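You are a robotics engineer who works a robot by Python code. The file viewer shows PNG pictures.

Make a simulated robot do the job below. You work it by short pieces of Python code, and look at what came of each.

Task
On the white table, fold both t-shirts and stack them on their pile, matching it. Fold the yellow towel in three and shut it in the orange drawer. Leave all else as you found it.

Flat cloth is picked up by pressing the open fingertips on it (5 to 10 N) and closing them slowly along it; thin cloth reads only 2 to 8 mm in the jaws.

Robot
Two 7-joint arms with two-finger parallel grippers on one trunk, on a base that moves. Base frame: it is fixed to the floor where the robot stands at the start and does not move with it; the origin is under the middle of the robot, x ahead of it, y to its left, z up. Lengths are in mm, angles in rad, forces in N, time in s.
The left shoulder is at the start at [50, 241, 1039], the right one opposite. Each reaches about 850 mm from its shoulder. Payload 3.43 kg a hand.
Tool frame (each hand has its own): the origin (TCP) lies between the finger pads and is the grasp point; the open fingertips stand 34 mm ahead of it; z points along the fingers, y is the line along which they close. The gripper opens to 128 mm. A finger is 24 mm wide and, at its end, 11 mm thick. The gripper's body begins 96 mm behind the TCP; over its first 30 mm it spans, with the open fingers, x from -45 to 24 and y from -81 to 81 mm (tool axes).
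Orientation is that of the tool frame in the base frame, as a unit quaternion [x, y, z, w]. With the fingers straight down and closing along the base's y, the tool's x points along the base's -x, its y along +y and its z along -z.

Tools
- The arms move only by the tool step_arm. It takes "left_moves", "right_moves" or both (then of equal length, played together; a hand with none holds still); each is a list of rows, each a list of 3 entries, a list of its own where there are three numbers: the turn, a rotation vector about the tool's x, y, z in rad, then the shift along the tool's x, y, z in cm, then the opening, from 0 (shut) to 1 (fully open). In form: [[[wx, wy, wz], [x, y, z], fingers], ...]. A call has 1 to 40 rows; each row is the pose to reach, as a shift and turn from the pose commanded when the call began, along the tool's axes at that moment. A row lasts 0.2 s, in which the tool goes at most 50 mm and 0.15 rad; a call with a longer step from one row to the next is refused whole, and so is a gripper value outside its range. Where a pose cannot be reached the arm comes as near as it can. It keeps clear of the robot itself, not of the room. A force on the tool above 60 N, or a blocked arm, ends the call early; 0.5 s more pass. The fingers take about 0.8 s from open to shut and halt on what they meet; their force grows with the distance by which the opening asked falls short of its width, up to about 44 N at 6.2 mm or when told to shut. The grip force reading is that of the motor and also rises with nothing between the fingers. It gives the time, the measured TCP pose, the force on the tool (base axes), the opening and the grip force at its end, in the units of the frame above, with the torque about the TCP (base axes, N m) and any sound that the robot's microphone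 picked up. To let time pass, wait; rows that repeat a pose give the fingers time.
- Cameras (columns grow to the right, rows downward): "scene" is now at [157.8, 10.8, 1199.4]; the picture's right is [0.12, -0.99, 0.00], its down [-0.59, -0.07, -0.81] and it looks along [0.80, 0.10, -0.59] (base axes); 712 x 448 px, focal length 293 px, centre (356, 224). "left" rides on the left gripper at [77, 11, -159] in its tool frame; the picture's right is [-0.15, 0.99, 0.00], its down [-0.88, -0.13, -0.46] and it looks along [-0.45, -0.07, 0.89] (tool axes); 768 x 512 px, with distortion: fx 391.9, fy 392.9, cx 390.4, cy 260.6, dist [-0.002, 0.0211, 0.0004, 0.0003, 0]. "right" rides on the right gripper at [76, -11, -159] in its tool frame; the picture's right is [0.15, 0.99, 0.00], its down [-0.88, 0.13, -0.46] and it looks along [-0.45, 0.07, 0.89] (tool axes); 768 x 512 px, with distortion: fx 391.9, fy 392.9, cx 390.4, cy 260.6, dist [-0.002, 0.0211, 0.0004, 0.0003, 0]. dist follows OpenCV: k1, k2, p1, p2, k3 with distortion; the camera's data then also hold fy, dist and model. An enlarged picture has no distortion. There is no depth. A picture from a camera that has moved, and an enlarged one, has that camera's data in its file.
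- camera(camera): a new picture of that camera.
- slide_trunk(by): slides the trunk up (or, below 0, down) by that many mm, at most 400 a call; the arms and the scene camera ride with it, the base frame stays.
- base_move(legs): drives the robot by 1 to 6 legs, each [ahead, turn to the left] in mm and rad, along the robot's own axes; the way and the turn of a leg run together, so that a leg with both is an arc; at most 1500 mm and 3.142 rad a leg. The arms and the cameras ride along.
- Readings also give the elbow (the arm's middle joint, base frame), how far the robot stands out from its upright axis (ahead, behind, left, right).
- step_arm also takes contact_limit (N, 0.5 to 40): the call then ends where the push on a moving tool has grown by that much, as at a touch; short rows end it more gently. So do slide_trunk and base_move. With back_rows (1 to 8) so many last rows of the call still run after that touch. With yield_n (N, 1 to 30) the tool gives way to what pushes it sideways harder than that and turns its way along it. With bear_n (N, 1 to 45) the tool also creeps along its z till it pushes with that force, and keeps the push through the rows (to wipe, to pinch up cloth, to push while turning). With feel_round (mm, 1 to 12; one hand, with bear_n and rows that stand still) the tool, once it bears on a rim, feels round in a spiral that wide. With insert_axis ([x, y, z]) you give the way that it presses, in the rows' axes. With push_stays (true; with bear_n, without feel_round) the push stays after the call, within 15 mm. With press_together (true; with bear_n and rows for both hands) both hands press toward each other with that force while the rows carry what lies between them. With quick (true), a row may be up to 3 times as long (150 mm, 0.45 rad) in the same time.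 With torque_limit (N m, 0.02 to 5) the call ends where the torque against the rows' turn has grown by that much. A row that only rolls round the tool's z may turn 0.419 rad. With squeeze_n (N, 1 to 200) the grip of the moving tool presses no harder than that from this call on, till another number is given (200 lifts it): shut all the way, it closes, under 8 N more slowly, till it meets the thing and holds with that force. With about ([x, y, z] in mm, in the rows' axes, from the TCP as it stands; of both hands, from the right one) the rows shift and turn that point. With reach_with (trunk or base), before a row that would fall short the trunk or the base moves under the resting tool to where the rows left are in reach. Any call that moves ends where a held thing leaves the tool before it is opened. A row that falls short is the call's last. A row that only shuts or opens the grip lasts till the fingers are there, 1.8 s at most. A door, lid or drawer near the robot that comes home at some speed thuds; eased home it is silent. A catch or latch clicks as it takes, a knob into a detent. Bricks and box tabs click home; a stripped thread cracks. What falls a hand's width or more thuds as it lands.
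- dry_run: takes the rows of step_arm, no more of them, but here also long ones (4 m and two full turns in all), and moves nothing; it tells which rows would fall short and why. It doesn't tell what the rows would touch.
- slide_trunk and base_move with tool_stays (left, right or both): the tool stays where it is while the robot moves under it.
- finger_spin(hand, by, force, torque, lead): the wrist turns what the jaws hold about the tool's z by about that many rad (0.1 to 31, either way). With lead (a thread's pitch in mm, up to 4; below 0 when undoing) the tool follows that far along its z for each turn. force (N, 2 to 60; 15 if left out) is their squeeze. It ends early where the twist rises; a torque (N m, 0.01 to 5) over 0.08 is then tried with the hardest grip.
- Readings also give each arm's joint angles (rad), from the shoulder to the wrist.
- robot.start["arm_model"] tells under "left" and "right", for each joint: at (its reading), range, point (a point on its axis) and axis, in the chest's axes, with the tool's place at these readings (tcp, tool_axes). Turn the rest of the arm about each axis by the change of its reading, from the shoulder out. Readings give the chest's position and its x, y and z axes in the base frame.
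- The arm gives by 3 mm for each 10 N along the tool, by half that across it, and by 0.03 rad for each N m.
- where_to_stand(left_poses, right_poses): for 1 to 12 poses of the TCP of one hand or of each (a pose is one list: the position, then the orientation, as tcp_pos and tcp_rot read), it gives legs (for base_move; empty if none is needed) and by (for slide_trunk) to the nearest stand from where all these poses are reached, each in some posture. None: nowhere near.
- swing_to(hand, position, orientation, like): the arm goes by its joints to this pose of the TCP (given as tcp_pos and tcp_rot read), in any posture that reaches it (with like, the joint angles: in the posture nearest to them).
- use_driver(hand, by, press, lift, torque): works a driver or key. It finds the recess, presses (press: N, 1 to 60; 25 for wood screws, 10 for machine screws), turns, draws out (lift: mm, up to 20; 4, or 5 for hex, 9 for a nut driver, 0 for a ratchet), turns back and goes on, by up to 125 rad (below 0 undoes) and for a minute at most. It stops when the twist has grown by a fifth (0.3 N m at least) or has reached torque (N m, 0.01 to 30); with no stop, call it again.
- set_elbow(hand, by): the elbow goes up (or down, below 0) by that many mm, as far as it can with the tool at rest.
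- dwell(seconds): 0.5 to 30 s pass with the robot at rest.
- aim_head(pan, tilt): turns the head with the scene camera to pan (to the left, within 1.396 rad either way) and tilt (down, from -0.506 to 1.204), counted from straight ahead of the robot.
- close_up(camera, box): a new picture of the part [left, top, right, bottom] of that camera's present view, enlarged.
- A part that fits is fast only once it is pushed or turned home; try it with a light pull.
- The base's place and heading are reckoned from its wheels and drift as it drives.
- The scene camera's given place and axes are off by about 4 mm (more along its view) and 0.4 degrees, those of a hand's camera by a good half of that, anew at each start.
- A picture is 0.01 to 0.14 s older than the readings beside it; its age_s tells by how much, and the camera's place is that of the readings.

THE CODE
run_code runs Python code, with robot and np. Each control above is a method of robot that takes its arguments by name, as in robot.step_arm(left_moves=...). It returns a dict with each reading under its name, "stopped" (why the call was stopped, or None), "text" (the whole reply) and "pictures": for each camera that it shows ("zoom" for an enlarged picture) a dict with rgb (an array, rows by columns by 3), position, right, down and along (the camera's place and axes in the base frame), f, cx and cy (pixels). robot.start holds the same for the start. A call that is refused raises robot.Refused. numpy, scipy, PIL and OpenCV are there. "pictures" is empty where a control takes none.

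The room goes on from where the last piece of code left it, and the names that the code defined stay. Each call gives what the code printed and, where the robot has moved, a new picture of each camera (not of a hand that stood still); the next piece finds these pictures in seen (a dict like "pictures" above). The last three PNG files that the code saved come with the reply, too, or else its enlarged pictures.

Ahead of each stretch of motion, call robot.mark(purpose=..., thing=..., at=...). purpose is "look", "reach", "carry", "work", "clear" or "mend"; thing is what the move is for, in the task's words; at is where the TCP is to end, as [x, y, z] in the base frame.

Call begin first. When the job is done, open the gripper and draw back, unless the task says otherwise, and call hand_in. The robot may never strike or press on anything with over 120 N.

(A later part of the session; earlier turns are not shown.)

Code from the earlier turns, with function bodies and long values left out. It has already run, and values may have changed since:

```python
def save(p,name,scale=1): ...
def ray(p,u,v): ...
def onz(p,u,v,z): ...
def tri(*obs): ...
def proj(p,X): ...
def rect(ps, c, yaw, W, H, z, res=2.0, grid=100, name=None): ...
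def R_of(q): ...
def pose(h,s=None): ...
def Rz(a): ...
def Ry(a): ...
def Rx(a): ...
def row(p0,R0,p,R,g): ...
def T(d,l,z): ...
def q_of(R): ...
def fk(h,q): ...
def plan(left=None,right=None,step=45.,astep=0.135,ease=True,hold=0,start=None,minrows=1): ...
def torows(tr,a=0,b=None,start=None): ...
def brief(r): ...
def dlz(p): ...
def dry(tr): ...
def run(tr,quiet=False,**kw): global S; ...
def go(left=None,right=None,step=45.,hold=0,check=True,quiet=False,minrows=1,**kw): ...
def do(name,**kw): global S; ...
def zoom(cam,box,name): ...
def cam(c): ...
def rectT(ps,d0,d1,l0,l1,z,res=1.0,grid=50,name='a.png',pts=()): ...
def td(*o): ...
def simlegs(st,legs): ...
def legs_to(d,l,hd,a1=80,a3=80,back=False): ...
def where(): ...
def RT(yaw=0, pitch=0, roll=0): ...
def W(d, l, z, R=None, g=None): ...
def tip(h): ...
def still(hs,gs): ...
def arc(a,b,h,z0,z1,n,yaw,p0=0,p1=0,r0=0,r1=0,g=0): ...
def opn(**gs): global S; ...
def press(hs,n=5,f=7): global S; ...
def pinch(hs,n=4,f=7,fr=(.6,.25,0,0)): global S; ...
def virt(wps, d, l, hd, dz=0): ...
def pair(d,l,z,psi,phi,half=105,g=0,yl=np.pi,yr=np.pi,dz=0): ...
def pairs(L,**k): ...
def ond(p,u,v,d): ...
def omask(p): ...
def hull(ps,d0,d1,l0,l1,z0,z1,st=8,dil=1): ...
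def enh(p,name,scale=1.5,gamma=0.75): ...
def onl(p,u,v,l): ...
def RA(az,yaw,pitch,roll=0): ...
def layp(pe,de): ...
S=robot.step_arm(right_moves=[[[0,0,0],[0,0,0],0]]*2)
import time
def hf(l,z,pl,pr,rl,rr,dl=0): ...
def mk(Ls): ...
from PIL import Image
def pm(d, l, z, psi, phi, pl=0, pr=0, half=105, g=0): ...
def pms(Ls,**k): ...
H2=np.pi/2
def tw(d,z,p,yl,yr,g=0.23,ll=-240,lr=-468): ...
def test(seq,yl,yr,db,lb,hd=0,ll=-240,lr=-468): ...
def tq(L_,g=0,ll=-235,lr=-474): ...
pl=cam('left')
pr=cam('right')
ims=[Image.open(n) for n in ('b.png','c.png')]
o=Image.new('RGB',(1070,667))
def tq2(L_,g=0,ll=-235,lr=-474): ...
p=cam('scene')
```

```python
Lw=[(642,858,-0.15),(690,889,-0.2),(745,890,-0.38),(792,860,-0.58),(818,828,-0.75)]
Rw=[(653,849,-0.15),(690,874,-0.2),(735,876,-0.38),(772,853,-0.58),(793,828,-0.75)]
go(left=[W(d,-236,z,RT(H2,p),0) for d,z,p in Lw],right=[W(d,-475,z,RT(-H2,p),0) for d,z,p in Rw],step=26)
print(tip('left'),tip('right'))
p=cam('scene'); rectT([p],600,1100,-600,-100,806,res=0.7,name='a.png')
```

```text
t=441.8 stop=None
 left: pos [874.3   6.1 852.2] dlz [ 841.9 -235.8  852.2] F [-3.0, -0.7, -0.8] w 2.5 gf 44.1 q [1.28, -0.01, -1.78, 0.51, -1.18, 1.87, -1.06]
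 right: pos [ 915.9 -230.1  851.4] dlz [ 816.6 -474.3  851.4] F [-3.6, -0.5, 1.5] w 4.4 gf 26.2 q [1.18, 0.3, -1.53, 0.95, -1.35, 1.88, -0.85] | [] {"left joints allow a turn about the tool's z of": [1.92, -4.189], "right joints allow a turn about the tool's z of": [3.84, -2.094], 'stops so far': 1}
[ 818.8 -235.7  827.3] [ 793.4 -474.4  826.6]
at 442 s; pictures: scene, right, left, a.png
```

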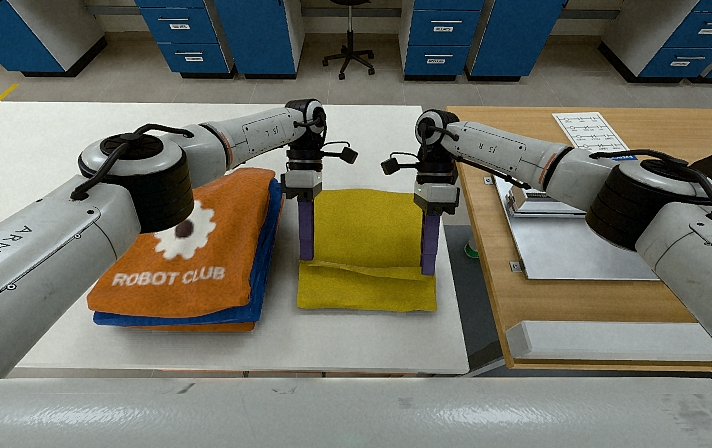

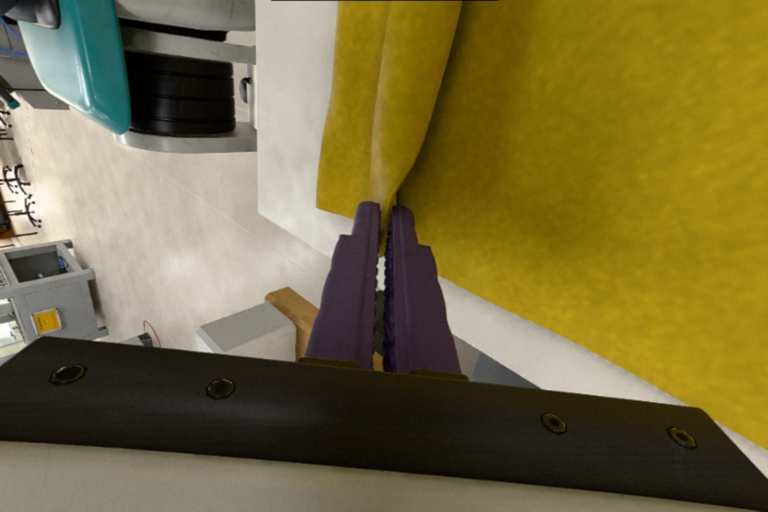

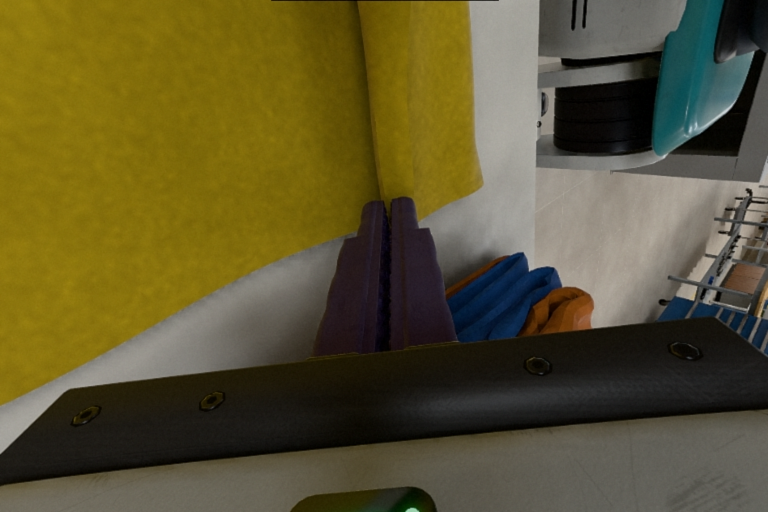

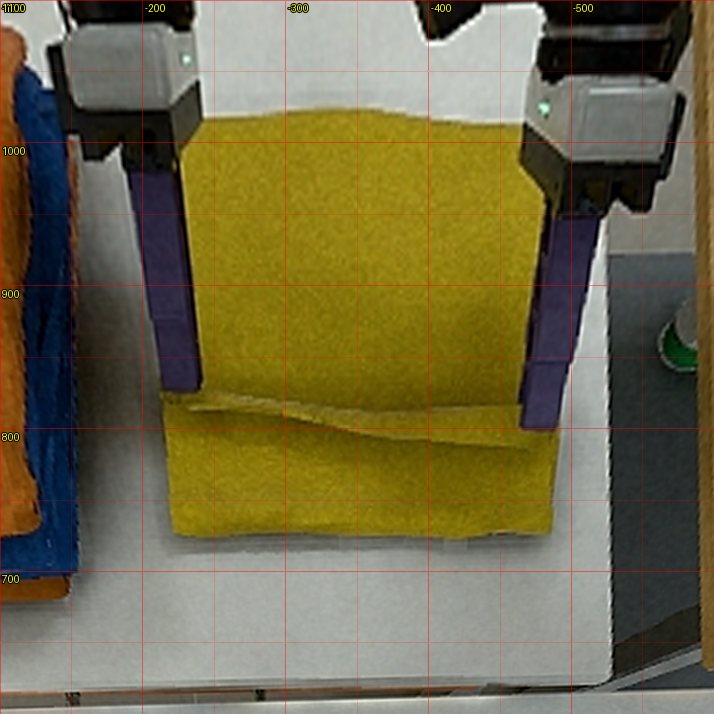

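```python
robot.mark(purpose='clear',thing='yellow towel',at=T(880,-236,900).tolist())
opn(left=0.17,right=0.17)
robot.mark(purpose='reach',thing='yellow towel far corners',at=T(988,-239,838).tolist())
Lw=[(852,858,-0.58,0.2),(925,880,-0.25,0.28),(986,850,0,0.31)]
Rw=[(830,858,-0.6,0.2),(915,880,-0.27,0.28),(982,850,0,0.31)]
go(left=[W(d,-238,z,RT(H2,p),g) for d,z,p,g in Lw],right=[W(d,-475,z,RT(-H2,p),g) for d,z,p,g in Rw],step=40)
p=cam('scene'); pl=cam('left'); pr=cam('right')
rectT([p],600,1100,-600,-100,806,res=0.7,name='a.png')
rectT([pl],700,1080,-380,-170,803,res=0.5,name='b.png');rectT([pr],700,1080,-540,-330,803,res=0.5,name='c.png')
ims=[Image.open(n) for n in ('b.png','c.png')]; o=Image.new('RGB',(844,760)); o.paste(ims[0],(0,0)); o.paste(ims[1],(424,0)); o.save('d.png'); Image.open('a.png').save('a.png')
```

```text
t=445.3 stop=None
 left: pos [1013.7   44.8  883.5] dlz [ 986.6 -237.1  883.5] F [-3.5, 0.6, 0.7] w 40.3 gf 0.1 q [1.48, 0.18, -1.8, 0.94, -1.49, 1.33, -0.84]
 right: pos [1075.3 -185.2  884. ] dlz [ 982.2 -475.2  884. ] F [-2.3, -0.3, 2.0] w 38.4 gf 0.1 q [1.35, 0.38, -1.53, 1.12, -1.74, 1.45, -0.79] | [] {"left joints allow a turn about the tool's z of": [2.094, -3.84], "right joints allow a turn about the tool's z of": [3.84, -2.094], 'stops so far': 1}
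at 445 s; pictures: scene, right, left, c.png, d.png, a.png
```

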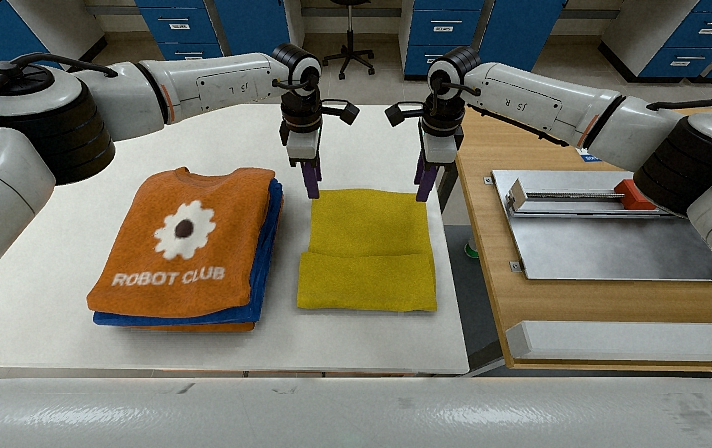

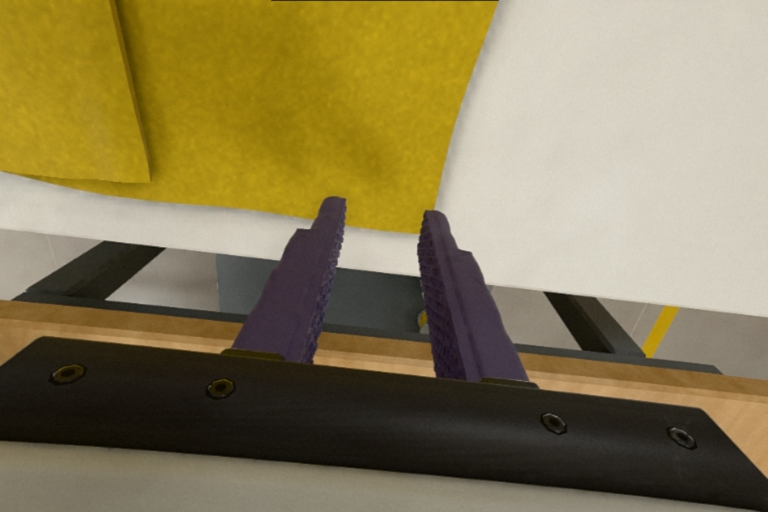

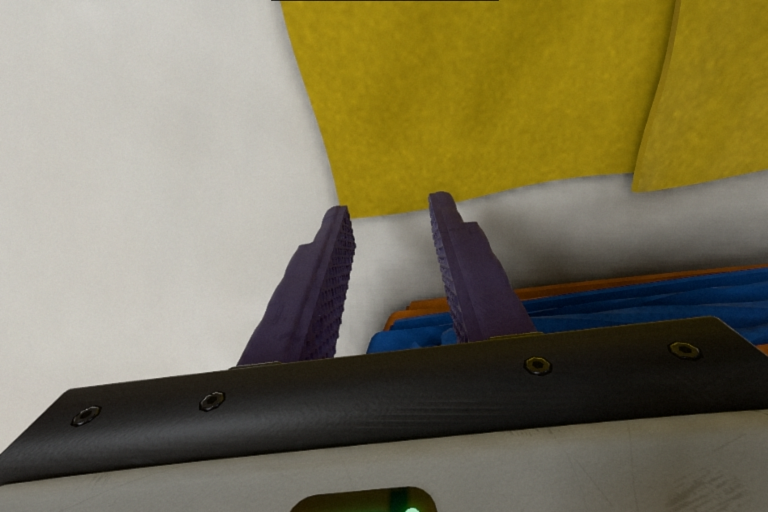

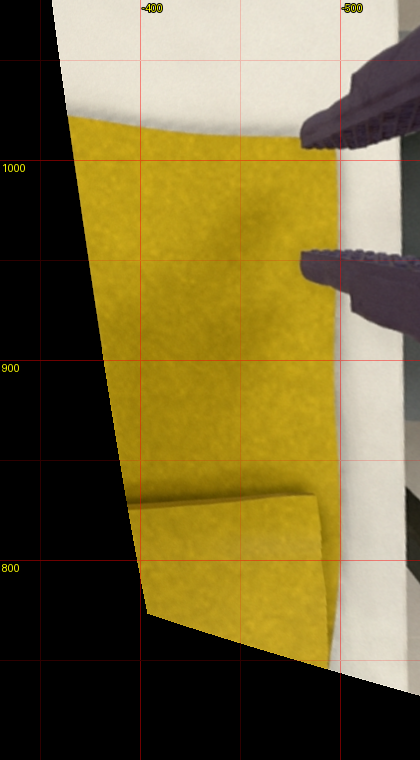

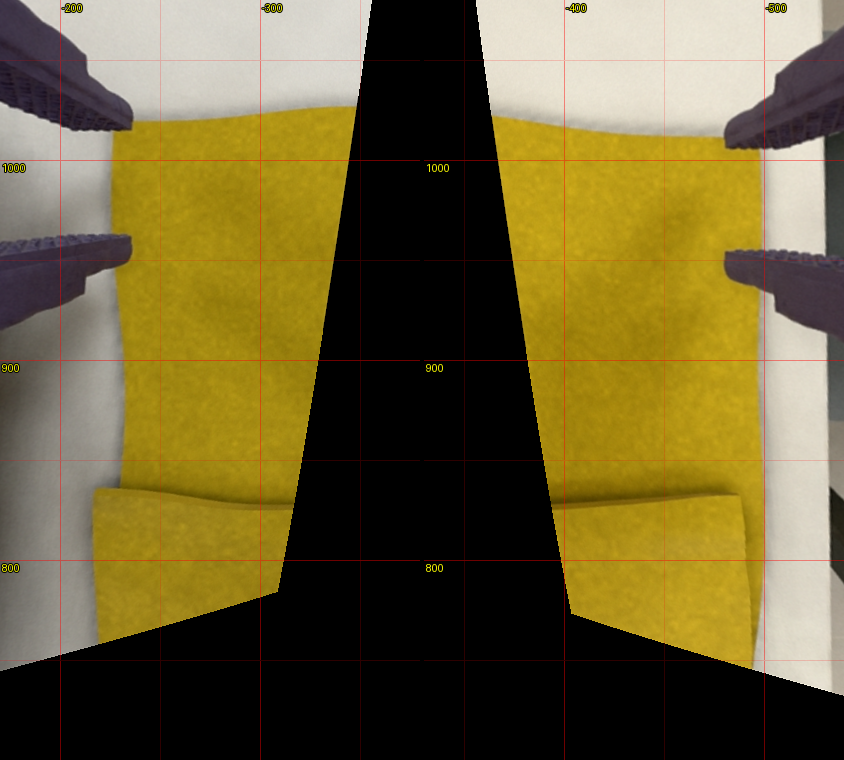

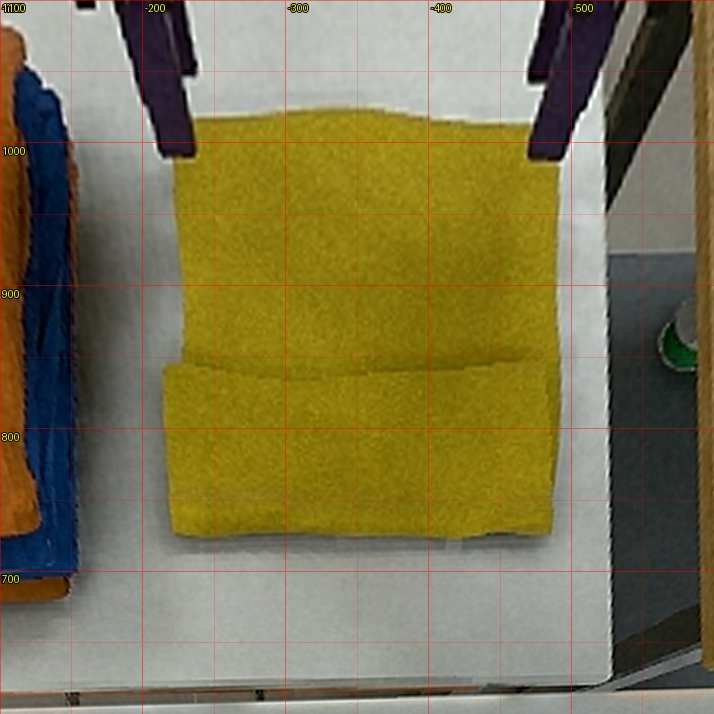

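```python
go(left=[W(988,-242,809,RT(H2,0),0.31)],right=[W(981,-481,809,RT(-H2,0),0.31)],minrows=2,quiet=True)
pinch(['left','right'],n=4,f=8,fr=(.25,.15,0,0))
p=cam('scene'); rectT([p],600,1100,-600,-100,806,res=0.7,name='a.png')
```

```text
t=449.2 stop=stopped in row 6 (right hand): the held thing left the tool; the commanded pose is now the measured one
 left: pos [1017.6   39.6  838.2] dlz [ 988.9 -243.2  838.2] F [-1.1, -0.2, 1.7] w 4.6 gf 19.0 q [1.4, 0.12, -1.81, 0.83, -1.52, 1.25, -0.87]
 right: pos [1075.4 -191.3  837.6] dlz [ 980.7 -481.   837.6] F [-1.2, 0.1, 3.8] w 6.3 gf 2.1 q [1.28, 0.36, -1.55, 1.06, -1.77, 1.37, -0.83] | [] {'left_mean force': [-1.57, 0.75, 5.17], 'right_mean force': [-0.43, 0.87, 5.32], "left joints allow a turn about the tool's z of": [2.094, -3.84], "right joints allow a turn about the tool's z of": [3.84, -2.094], 'stops so far': 1, 'stopped in row 6 (right hand)': 'the held thing left the tool; the commanded pose is now the measured one'}
[array([ 989.1, -243.4,  804.2]), array([ 980.6, -481. ,  803.6])]
at 449 s; pictures: scene, right, left, a.png
```

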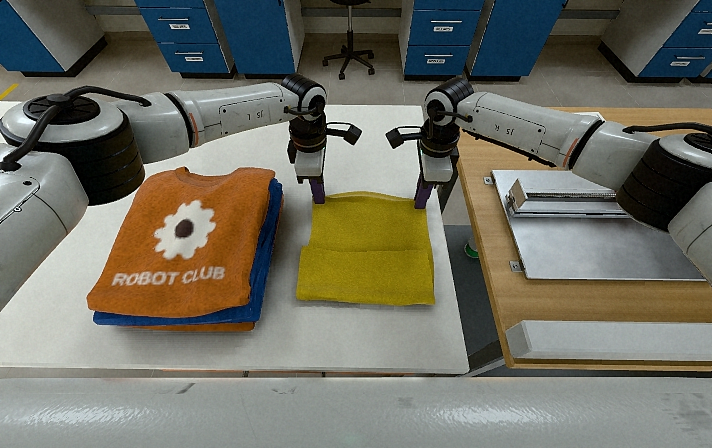

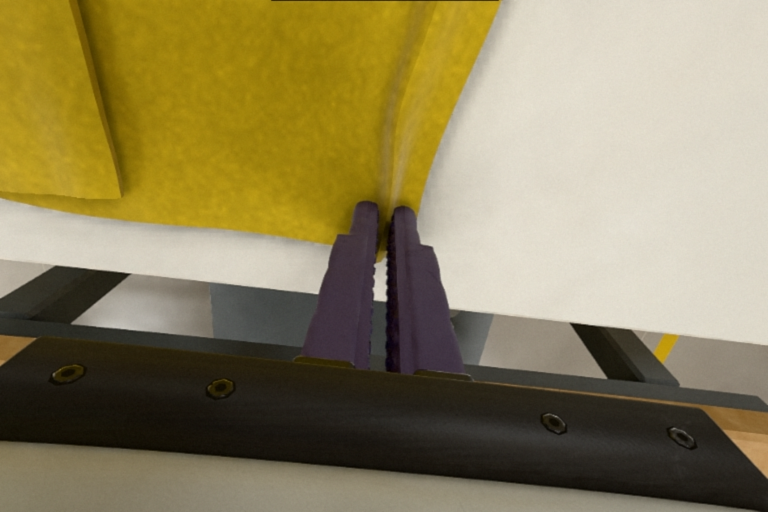

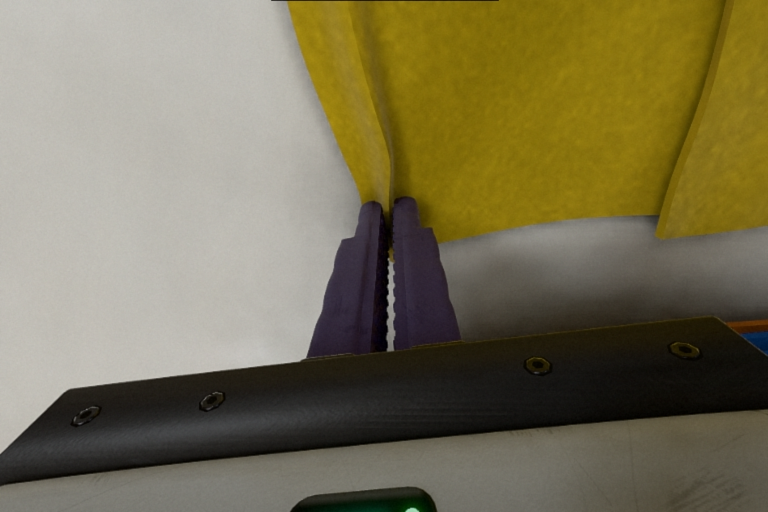

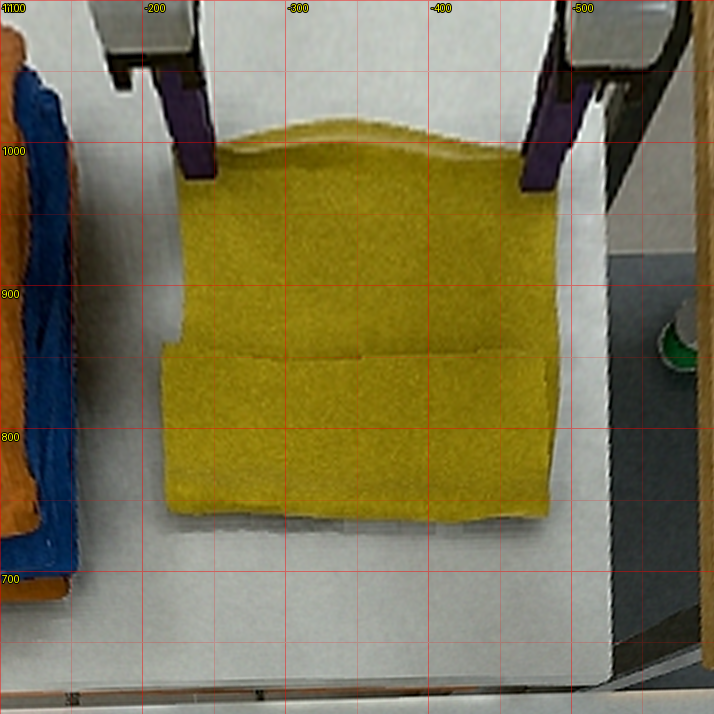

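```python
S=robot.step_arm(**still(['left','right'],[0]),bear_n=6); brief(S); print(tip('left'),tip('right'))
```

```text
t=450.2 stop=None
 left: pos [1017.8   39.6  837.5] dlz [ 989.1 -243.2  837.5] F [-2.8, -0.9, 6.2] w 4.2 gf 44.9 q [1.4, 0.12, -1.81, 0.83, -1.52, 1.25, -0.87]
 right: pos [1075.3 -191.1  837.2] dlz [ 980.6 -480.8  837.2] F [-1.7, -0.5, 6.9] w 4.0 gf 43.8 q [1.28, 0.36, -1.55, 1.05, -1.77, 1.37, -0.83] | [] {"left joints allow a turn about the tool's z of": [2.094, -3.84], "right joints allow a turn about the tool's z of": [3.84, -2.094], 'stops so far': 1}
[ 989.3 -243.4  803.5] [ 980.5 -480.8  803.2]
at 450 s; pictures: scene
```

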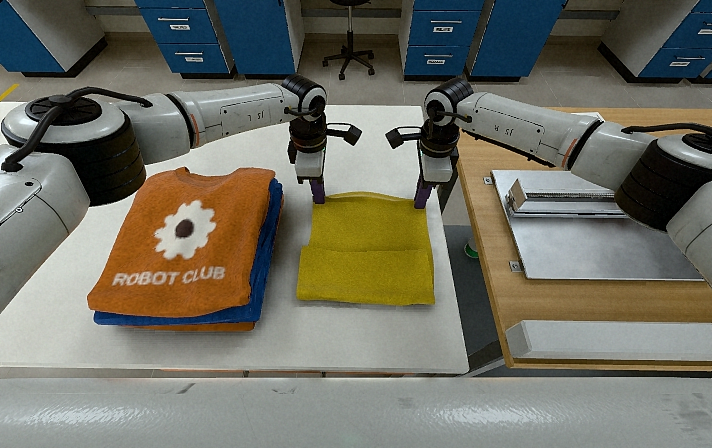

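```python
robot.mark(purpose='work',thing='yellow towel',at=T(766,-239,857).tolist())
Lw=[(979,840,0.03,-243),(944,882,0.12,-242),(890,902,0.3,-241),(835,887,0.5,-240),(803,856,0.66,-239),(789,833,0.75,-239)]
Rw=[(971,839,0.03,-481),(938,880,0.12,-480),(886,899,0.3,-479),(832,885,0.5,-478),(799,855,0.66,-477),(785,833,0.75,-477)]
go(left=[W(d,l,z,RT(H2,p),0) for d,z,p,l in Lw],right=[W(d,l,z,RT(-H2,p),0) for d,z,p,l in Rw],step=26)
print(tip('left'),tip('right'))
p=cam('scene'); rectT([p],600,1100,-600,-100,810,res=0.7,name='a.png')
```

```text
t=453.6 stop=None
 left: pos [802.2 -18.2 854.5] dlz [ 765.9 -239.2  854.5] F [-2.6, 2.8, -0.1] w 4.0 gf 44.0 q [1.4, 0.33, -2.28, 2.3, -2.86, 1.62, 0.7]
 right: pos [ 864.8 -248.5  855.8] dlz [ 762.4 -477.8  855.8] F [-1.0, 2.2, 0.3] w 4.0 gf 43.8 q [1.6, 0.26, -2.56, 2.4, -2.85, 1.55, 1.0] | [] {"left joints allow a turn about the tool's z of": [4.014, -2.269], "right joints allow a turn about the tool's z of": [1.92, -4.014], 'stops so far': 1}
[ 789.  -239.1  829.6] [ 785.5 -477.8  830.8]
at 454 s; pictures: scene, right, left, a.png
```

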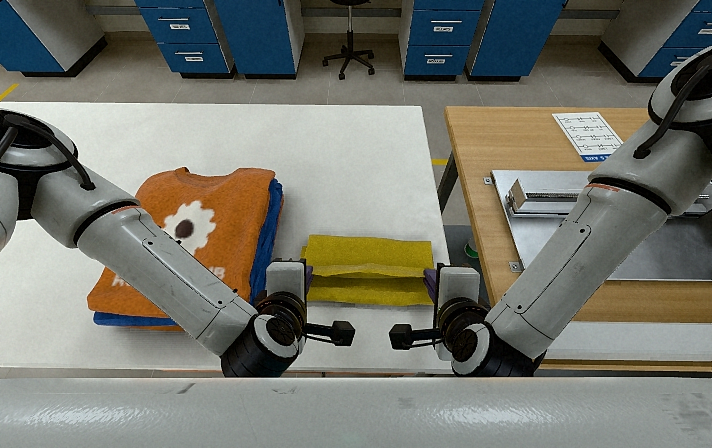

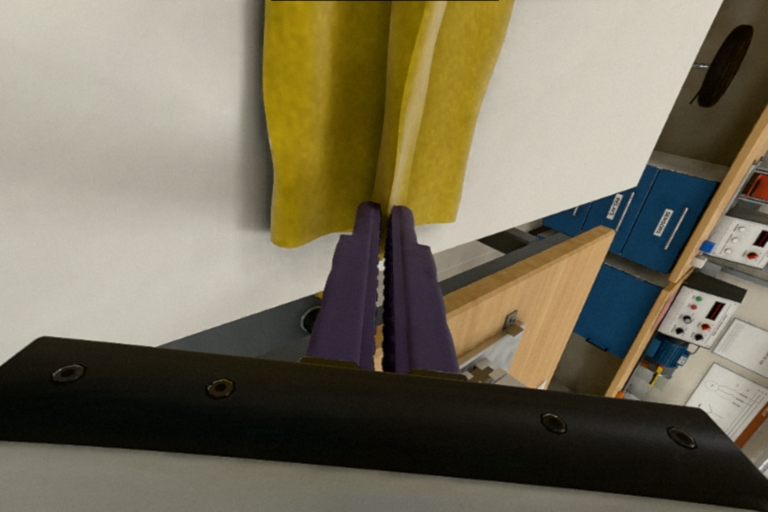

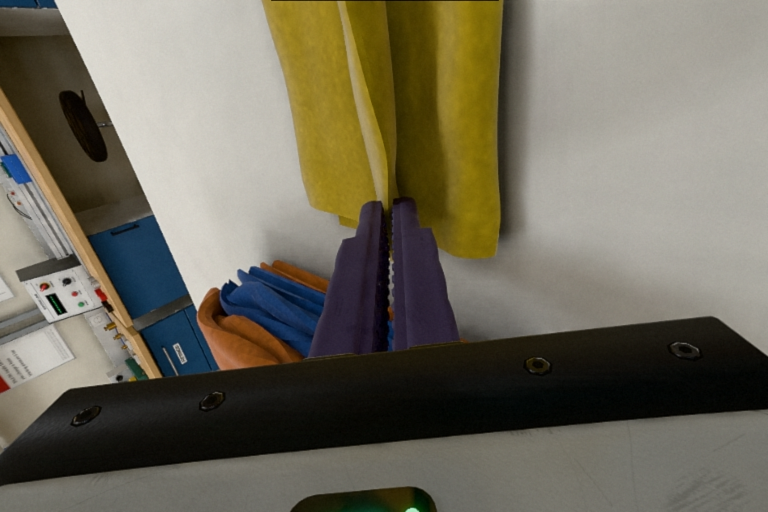

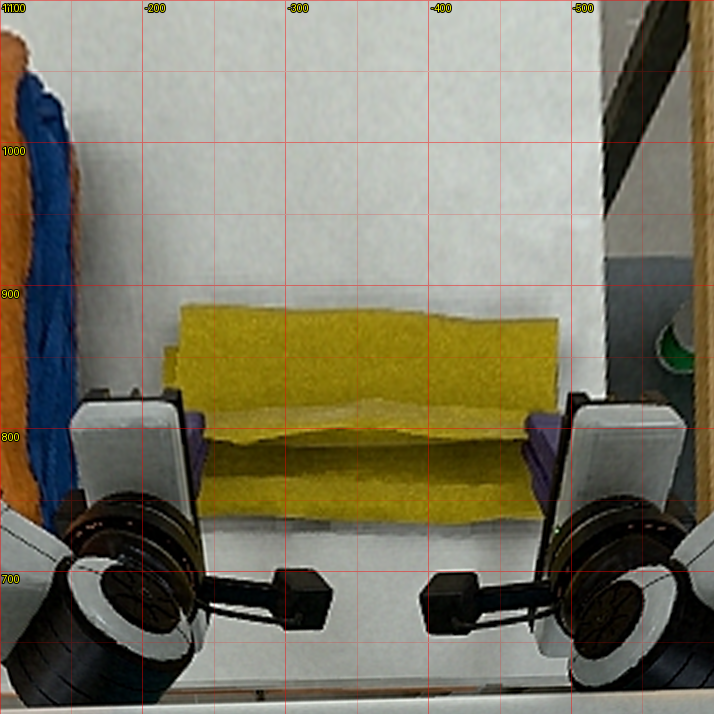

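```python
La=[W(768,-239,856,RT(H2,0.66),0.2),W(748,-236,905,RT(H2,0.45),0.22),W(745,-215,975,RT(H2,0.25),0.24)]
Ra=[W(764,-477,856,RT(-H2,0.66),0.2),W(748,-480,905,RT(-H2-0.1,0.45),0.25),W(760,-500,975,RT(-H2-0.6,0.25),0.3)]
print(dry(plan(La,Ra)))
for db,lb,hd in ((110,-350,0.0),(80,-350,0.0),(140,-350,0.0)):
  for pp in (0.4,0.55):
    a=[W(570,-180,800,RT(H2,pp),0.24),W(602,-180,675,RT(H2,pp),0.24),W(480,-180,675,RT(H2,pp),0),W(362,-180,675,RT(H2,pp),0)]
    b=[Ra[-1]]*4
    print(db,pp,dry(plan(La+virt(a,db,lb,hd),Ra+b))[:230])
  for pp in (0.25,0.35):
    a=[W(700,-230,950,RT(np.pi,0.2),0.35),W(808,-238,808,RT(np.pi,pp,-0.15),0.35),W(700,-200,900,RT(np.pi,0.2),0),W(520,-120,860,RT(np.pi,0),0),W(520,-100,675,RT(np.pi,0),0)]
    b=[W(700,-480,950,RT(-np.pi,0.2),0.35),W(808,-472,808,RT(-np.pi,pp,0.15),0.35),W(700,-434,900,RT(-np.pi,0.2),0),W(520,-354,860,RT(-np.pi,0),0),W(520,-334,675,RT(-np.pi,0),0)]
    print(' pick',db,pp,dry(plan(La+virt(a,db,lb,hd),Ra+virt(b,db,lb,hd)))[:230])
```

```text
right hand would fall short: row 2, 3, 4, 5, 6, 7, 8 (row 2: joint 4 at its end (1 is at the shoulder); short by 20.0 mm and 0.07 rad; another posture of the arm reaches the last pose; with reach_with the robot looks for a place from which the rows are in reach)
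110 0.4 left hand would fall short: row 23, 24, 25 (row 23: joint 3, 5 at its end (1 is at the shoulder); short by 22.0 mm and 0.0 rad; another posture of the arm reaches the last pose; with reach_with the robot looks for a place from whi
110 0.55 left hand would fall short: row 20, 21, 22, 23, 24, 25 (row 20: joint 3, 5 at its end (1 is at the shoulder); short by 12.0 mm and 0.017 rad; no clear posture reaches the last pose from here; it does with the base -100.0 mm ahead 
 pick 110 0.25 right hand would fall short: row 2, 3, 4, 5, 6, 7, 8, 9 (row 2: joint 4 at its end (1 is at the shoulder); short by 13.0 mm and 0.035 rad; another posture of the arm reaches the last pose; with reach_with the robot looks for a pla
 pick 110 0.35 right hand would fall short: row 2, 3, 4, 5, 6, 7, 8, 9 (row 2: joint 4 at its end (1 is at the shoulder); short by 13.0 mm and 0.035 rad; another posture of the arm reaches the last pose; with reach_with the robot looks for a pla
80 0.4 left hand would fall short: row 24, 25 (row 24: joint 3, 5 at its end (1 is at the shoulder); short by 26.0 mm and 0.017 rad; another posture of the arm reaches the last pose; with reach_with the robot looks for a place from which
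80 0.55 left hand would fall short: row 21, 22, 23, 24, 25 (row 21: joint 3, 5 at its end (1 is at the shoulder); short by 25.0 mm and 0.017 rad; no clear posture reaches the last pose from here; it does with the base -100.0 mm ahead and 
 pick 80 0.25 left hand would fall short: row 25, 26, 27 (row 25: the arm is stretched; short by 6.0 mm and 0.0 rad; another posture of the arm reaches the last pose; with reach_with the robot looks for a place from which the rows are in reach)
 pick 80 0.35 left hand would fall short: row 26 (row 26: the arm is stretched; short by 6.0 mm and 0.0 rad; another posture of the arm reaches the last pose; with reach_with the robot looks for a place from which the rows are in reach)
right h
140 0.4 left hand would fall short: row 22, 23, 24, 25 (row 22: joint 3, 5 at its end (1 is at the shoulder); short by 13.0 mm and 0.017 rad; no clear posture reaches the last pose from here; it does with the base -100.0 mm ahead and 0.0 
140 0.55 left hand would fall short: row 20, 21, 22, 23, 24, 25 (row 20: joint 3, 5 at its end (1 is at the shoulder); short by 46.0 mm and 0.017 rad; no clear posture reaches the last pose from here; it does with the base -100.0 mm ahead 
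 pick 140 0.25 right hand would fall short: row 2, 3, 4, 5, 6, 7, 8, 9 (row 2: joint 4 at its end (1 is at the shoulder); short by 11.0 mm and 0.035 rad; another posture of the arm reaches the last pose; with reach_with the robot looks for a pla
 pick 140 0.35 right hand would fall short: row 2, 3, 4, 5, 6, 7, 8, 9 (row 2: joint 4 at its end (1 is at the shoulder); short by 13.0 mm and 0.035 rad; another posture of the arm reaches the last pose; with reach_with the robot looks for a pla
at 454 s; pictures: scene
```

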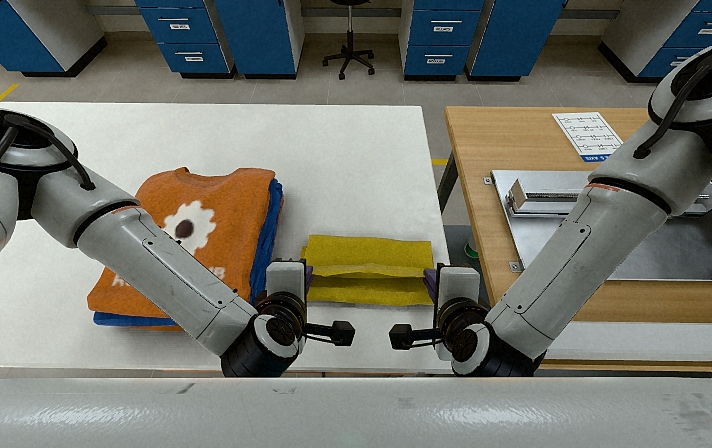

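```python
La=[W(775,-239,852,RT(H2,0.58),0.2),W(762,-236,893,RT(H2,0.38),0.22),W(765,-205,975,RT(H2,0.22),0.24)]
Ra=[W(772,-477,852,RT(-H2,0.58),0.2),W(762,-480,893,RT(-H2-0.05,0.38),0.25),W(790,-510,975,RT(-H2-0.5,0.2),0.3)]
t=dry(plan(La,Ra)); print(t)
if 'every row' in t:
    robot.mark(purpose='clear',thing='yellow towel',at=T(758,-205,1008).tolist())
    opn(left=0.17,right=0.17)
    go(La,Ra,step=35)
    p=cam('scene'); rectT([p],600,1100,-600,-100,812,res=0.7,name='a.png')
```

```text
every row is in reach
t=456.7 stop=None
 left: pos [ 784.1   12.5 1008.4] dlz [ 757.  -204.7 1008.4] F [-2.3, -0.2, -0.8] w 30.0 gf 0.0 q [1.86, 0.7, -1.79, 2.34, -1.66, 1.4, 0.04]
 right: pos [ 893.5 -273.3 1008.3] dlz [ 783.2 -509.6 1008.3] F [-1.4, 2.1, 0.2] w 39.3 gf 0.0 q [2.07, 0.82, -2.05, 2.32, -1.59, 1.25, 0.4] | [] {"left joints allow a turn about the tool's z of": [2.967, -2.967], "right joints allow a turn about the tool's z of": [2.618, -3.316], 'stops so far': 1}
at 457 s; pictures: scene, right, left, a.png
```

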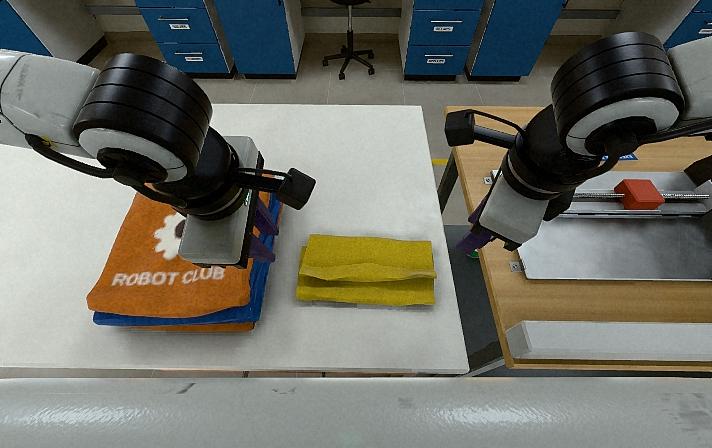

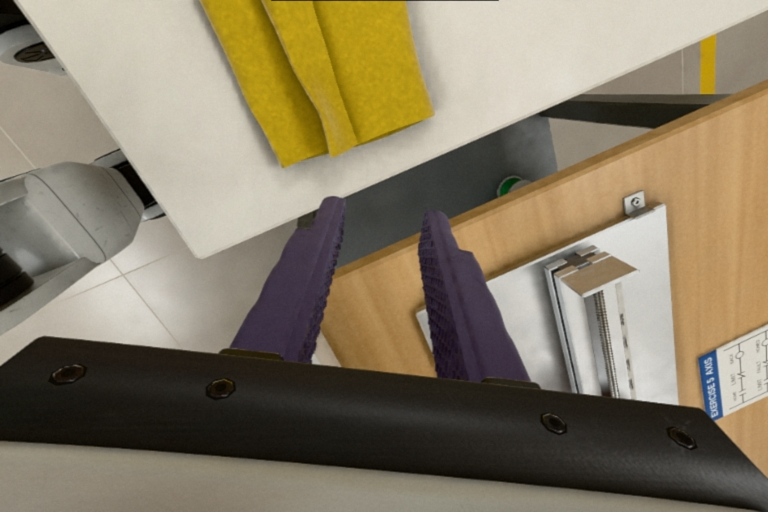

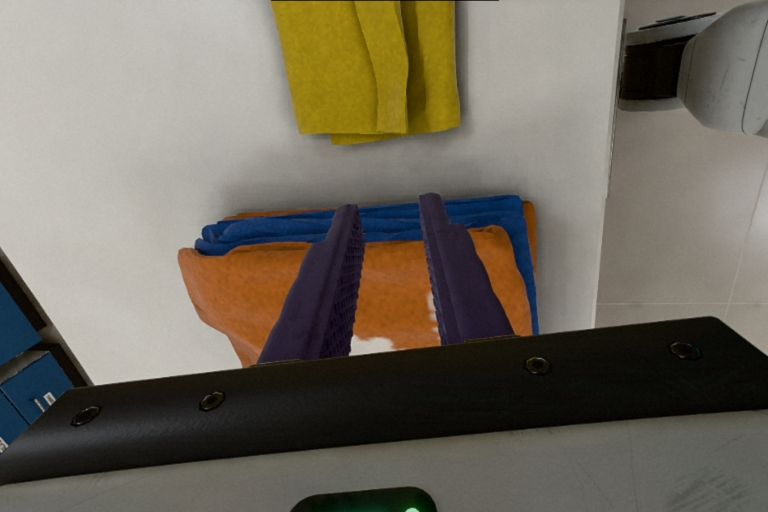

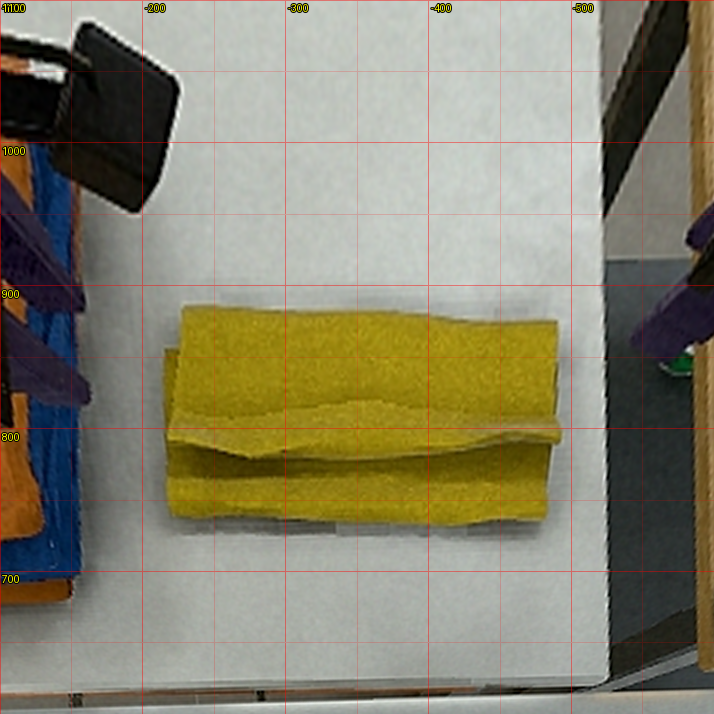

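```python
time.sleep(1)
pl=cam('left'); pr=cam('right'); p=cam('scene')
zs=zoom('scene',[290,220,450,320],'z.png'); zl=zoom('left',[260,0,480,147],'z2.png'); zr=zoom('right',[230,30,450,177],'z3.png')
print(type(zs))
```

```text
<class 'dict'>
at 457 s; pictures: z.png, z2.png, z3.png
```

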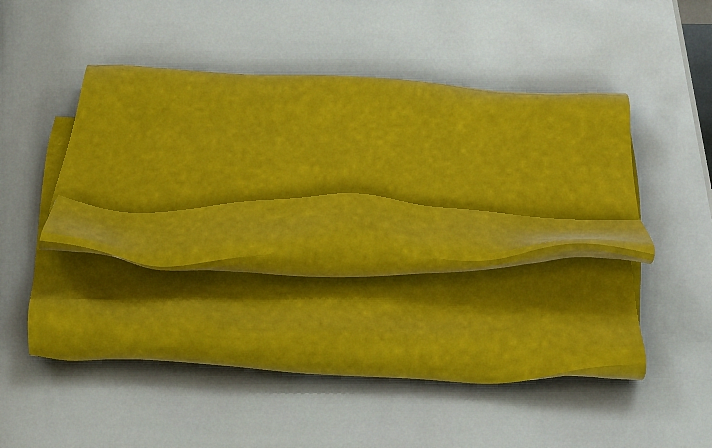

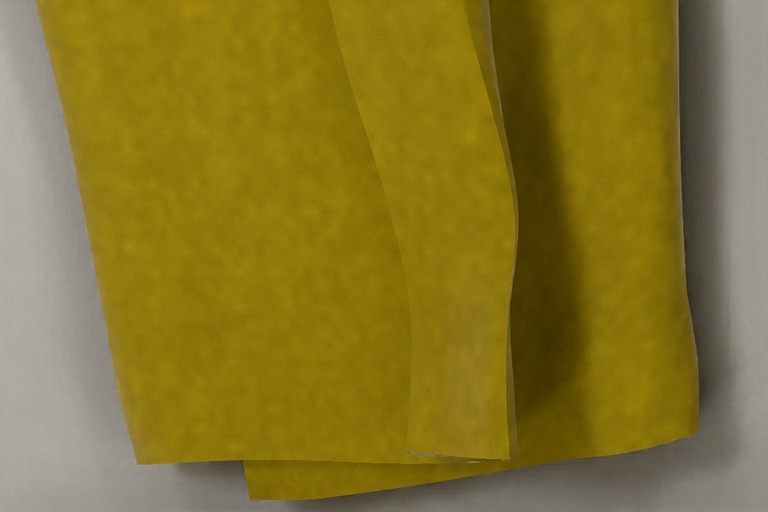

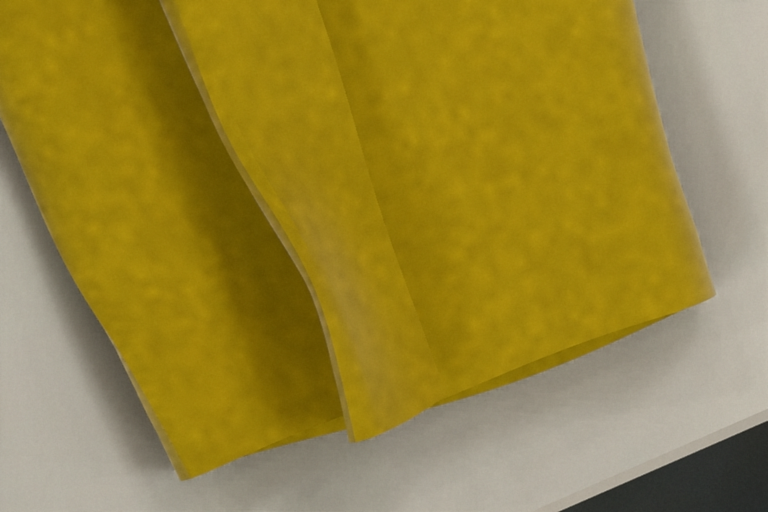

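```python
print('left tail corner'); td((zs,57,194),(zl,406,452))
print('left curl apex'); td((zs,41,241),(zl,508,459))
print('right tail corner'); td((zs,645,220),(zr,441,395))
print('right curl apex'); td((zs,655,260),(zr,354,443))
print('far-left fold'); td((zs,87,66),(zl,137,464))
print('far-right fold'); td((zs,629,95),(zr,715,295))
print('near-right fold'); td((zs,645,378),(zr,183,479))
print('near-left fold'); td((zs,30,355),(zl,698,433))
print('inner flap corner'); td((zs,53,117),(zl,250,499))
for z in (815,825,835): print(z,'mid edge',dlz(onz(zs,350,193,z)),'mid apex',dlz(onz(zs,350,275,z)))
```

```text
left tail corner
[ 803.9 -229.5  835.6] [1.7, 1.7]
left curl apex
[ 778.4 -226.5  842. ] [1.4, 1.4]
right tail corner
[ 797.5 -484.6  836.1] [0.0, 0.0]
right curl apex
[ 774.5 -484.8  845.7] [1.0, 1.0]
far-left fold
[ 880.3 -232.1  820.6] [2.1, 2.1]
far-right fold
[ 872.4 -490.7  816. ] [0.0, 0.0]
near-right fold
[ 732.4 -480.8  821.3] [0.9, 0.9]
near-left fold
[ 737.  -223.5  817.7] [1.3, 1.3]
inner flap corner
[ 852.2 -219.4  818.9] [2.3, 2.3]
815 mid edge [ 817.5 -357.3  815. ] mid apex [ 777.6 -357.4  815. ]
825 mid edge [ 812.6 -357.   825. ] mid apex [ 773.4 -357.1  825. ]
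835 mid edge [ 807.6 -356.6  835. ] mid apex [ 769.2 -356.7  835. ]
at 457 s; pictures: none, as the robot has not moved
```

```python
Ra=[W(845,-410,900,RT(-2.85,0),0.8),W(840,-357,850,RT(-np.pi,-0.1),0.88),W(836,-357,826,RT(-np.pi,-0.1),0.88)]
La=[W(760,-170,980,RT(H2,0.22),0.24),W(755,-150,985,RT(H2,0.22),0.24),W(755,-148,985,RT(H2,0.22),0.24)]
Rb=[W(795,-357,824,RT(-np.pi,-0.1),0.88),W(758,-357,827,RT(-np.pi,-0.1),0.88),W(722,-357,838,RT(-np.pi,-0.1),0.88),W(700,-375,890,RT(-np.pi,-0.05),0.7),W(715,-440,970,RT(-np.pi,0.05),0.4)]
t=dry(plan(La+[La[-1]]*5,Ra+Rb)); print(t)
if 'every row' in t:
    robot.mark(purpose='mend',thing='yellow towel curled edge',at=T(725,-357,872).tolist())
    go(La,Ra,step=40,quiet=True)
    go(right=Rb,step=22)
    p=cam('scene'); rectT([p],600,1100,-600,-100,815,res=0.7,name='a.png')
```

```text
every row is in reach
t=462.4 stop=None
 left: pos [ 759.8   64.6 1017.9] dlz [ 748.1 -147.9 1017.9] F [-2.4, -0.9, 0.5] w 30.0 gf 0.0 q [1.91, 0.94, -1.81, 2.43, -1.64, 1.41, -0.11]
 right: pos [ 807.7 -226.  1003.8] dlz [ 713.8 -440.4 1003.8] F [-0.9, 0.3, 0.5] w 51.7 gf 0.1 q [2.07, 0.55, -1.98, 2.34, -1.39, 1.19, 1.7] | [] {"right joints allow a turn about the tool's z of": [1.745, -4.712], 'stops so far': 1}
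at 462 s; pictures: scene, right, left, a.png
```

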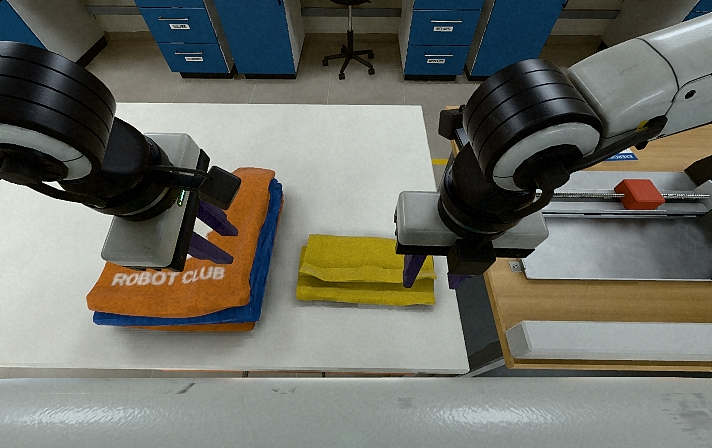

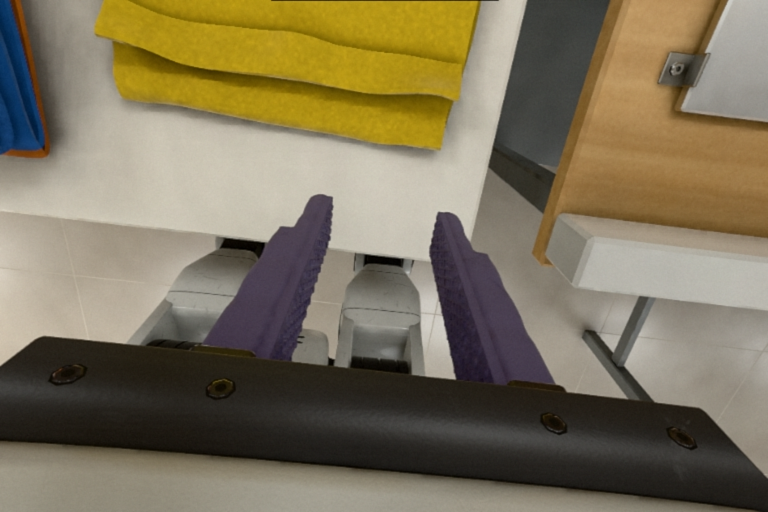

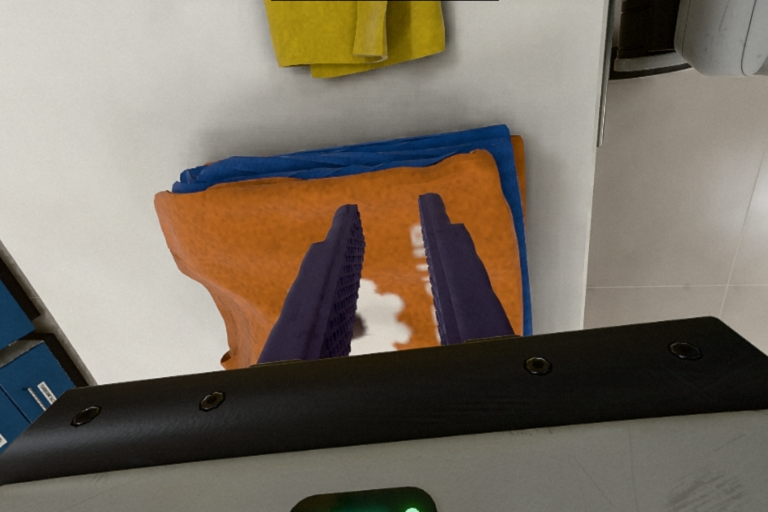

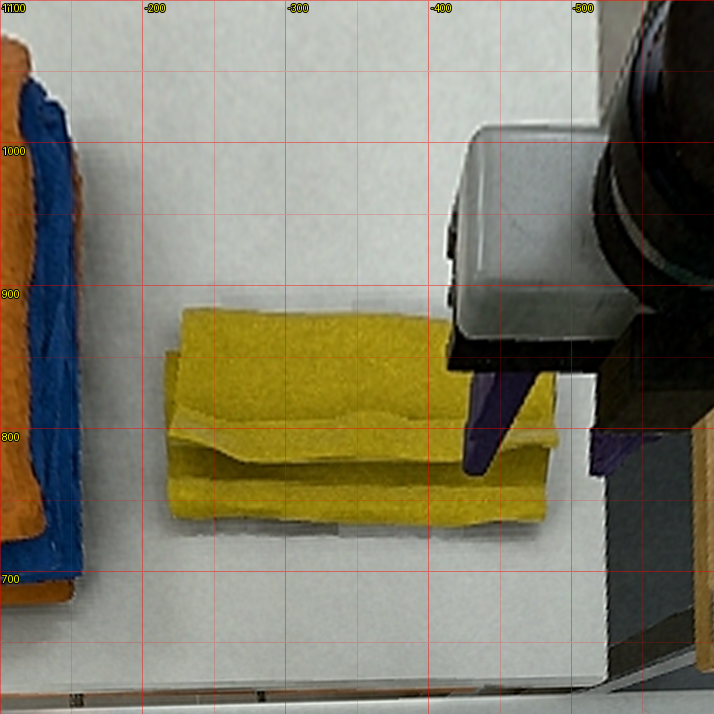

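```python
pl=cam('left'); pr=cam('right'); p=cam('scene')
zs=zoom('scene',[290,220,450,320],'z.png'); zr=zoom('right',[80,0,480,160],'z3.png'); zl=zoom('left',[260,0,460,100],'z2.png')
print(dlz(pr['position']),dlz(pl['position']),dlz(p['position']))
```

```text
[ 783.  -429.5 1167.7] [ 701.6 -224.2 1171.3] [ 550.6 -338.4 1354.4]
at 462 s; pictures: z.png, z3.png, z2.png
```

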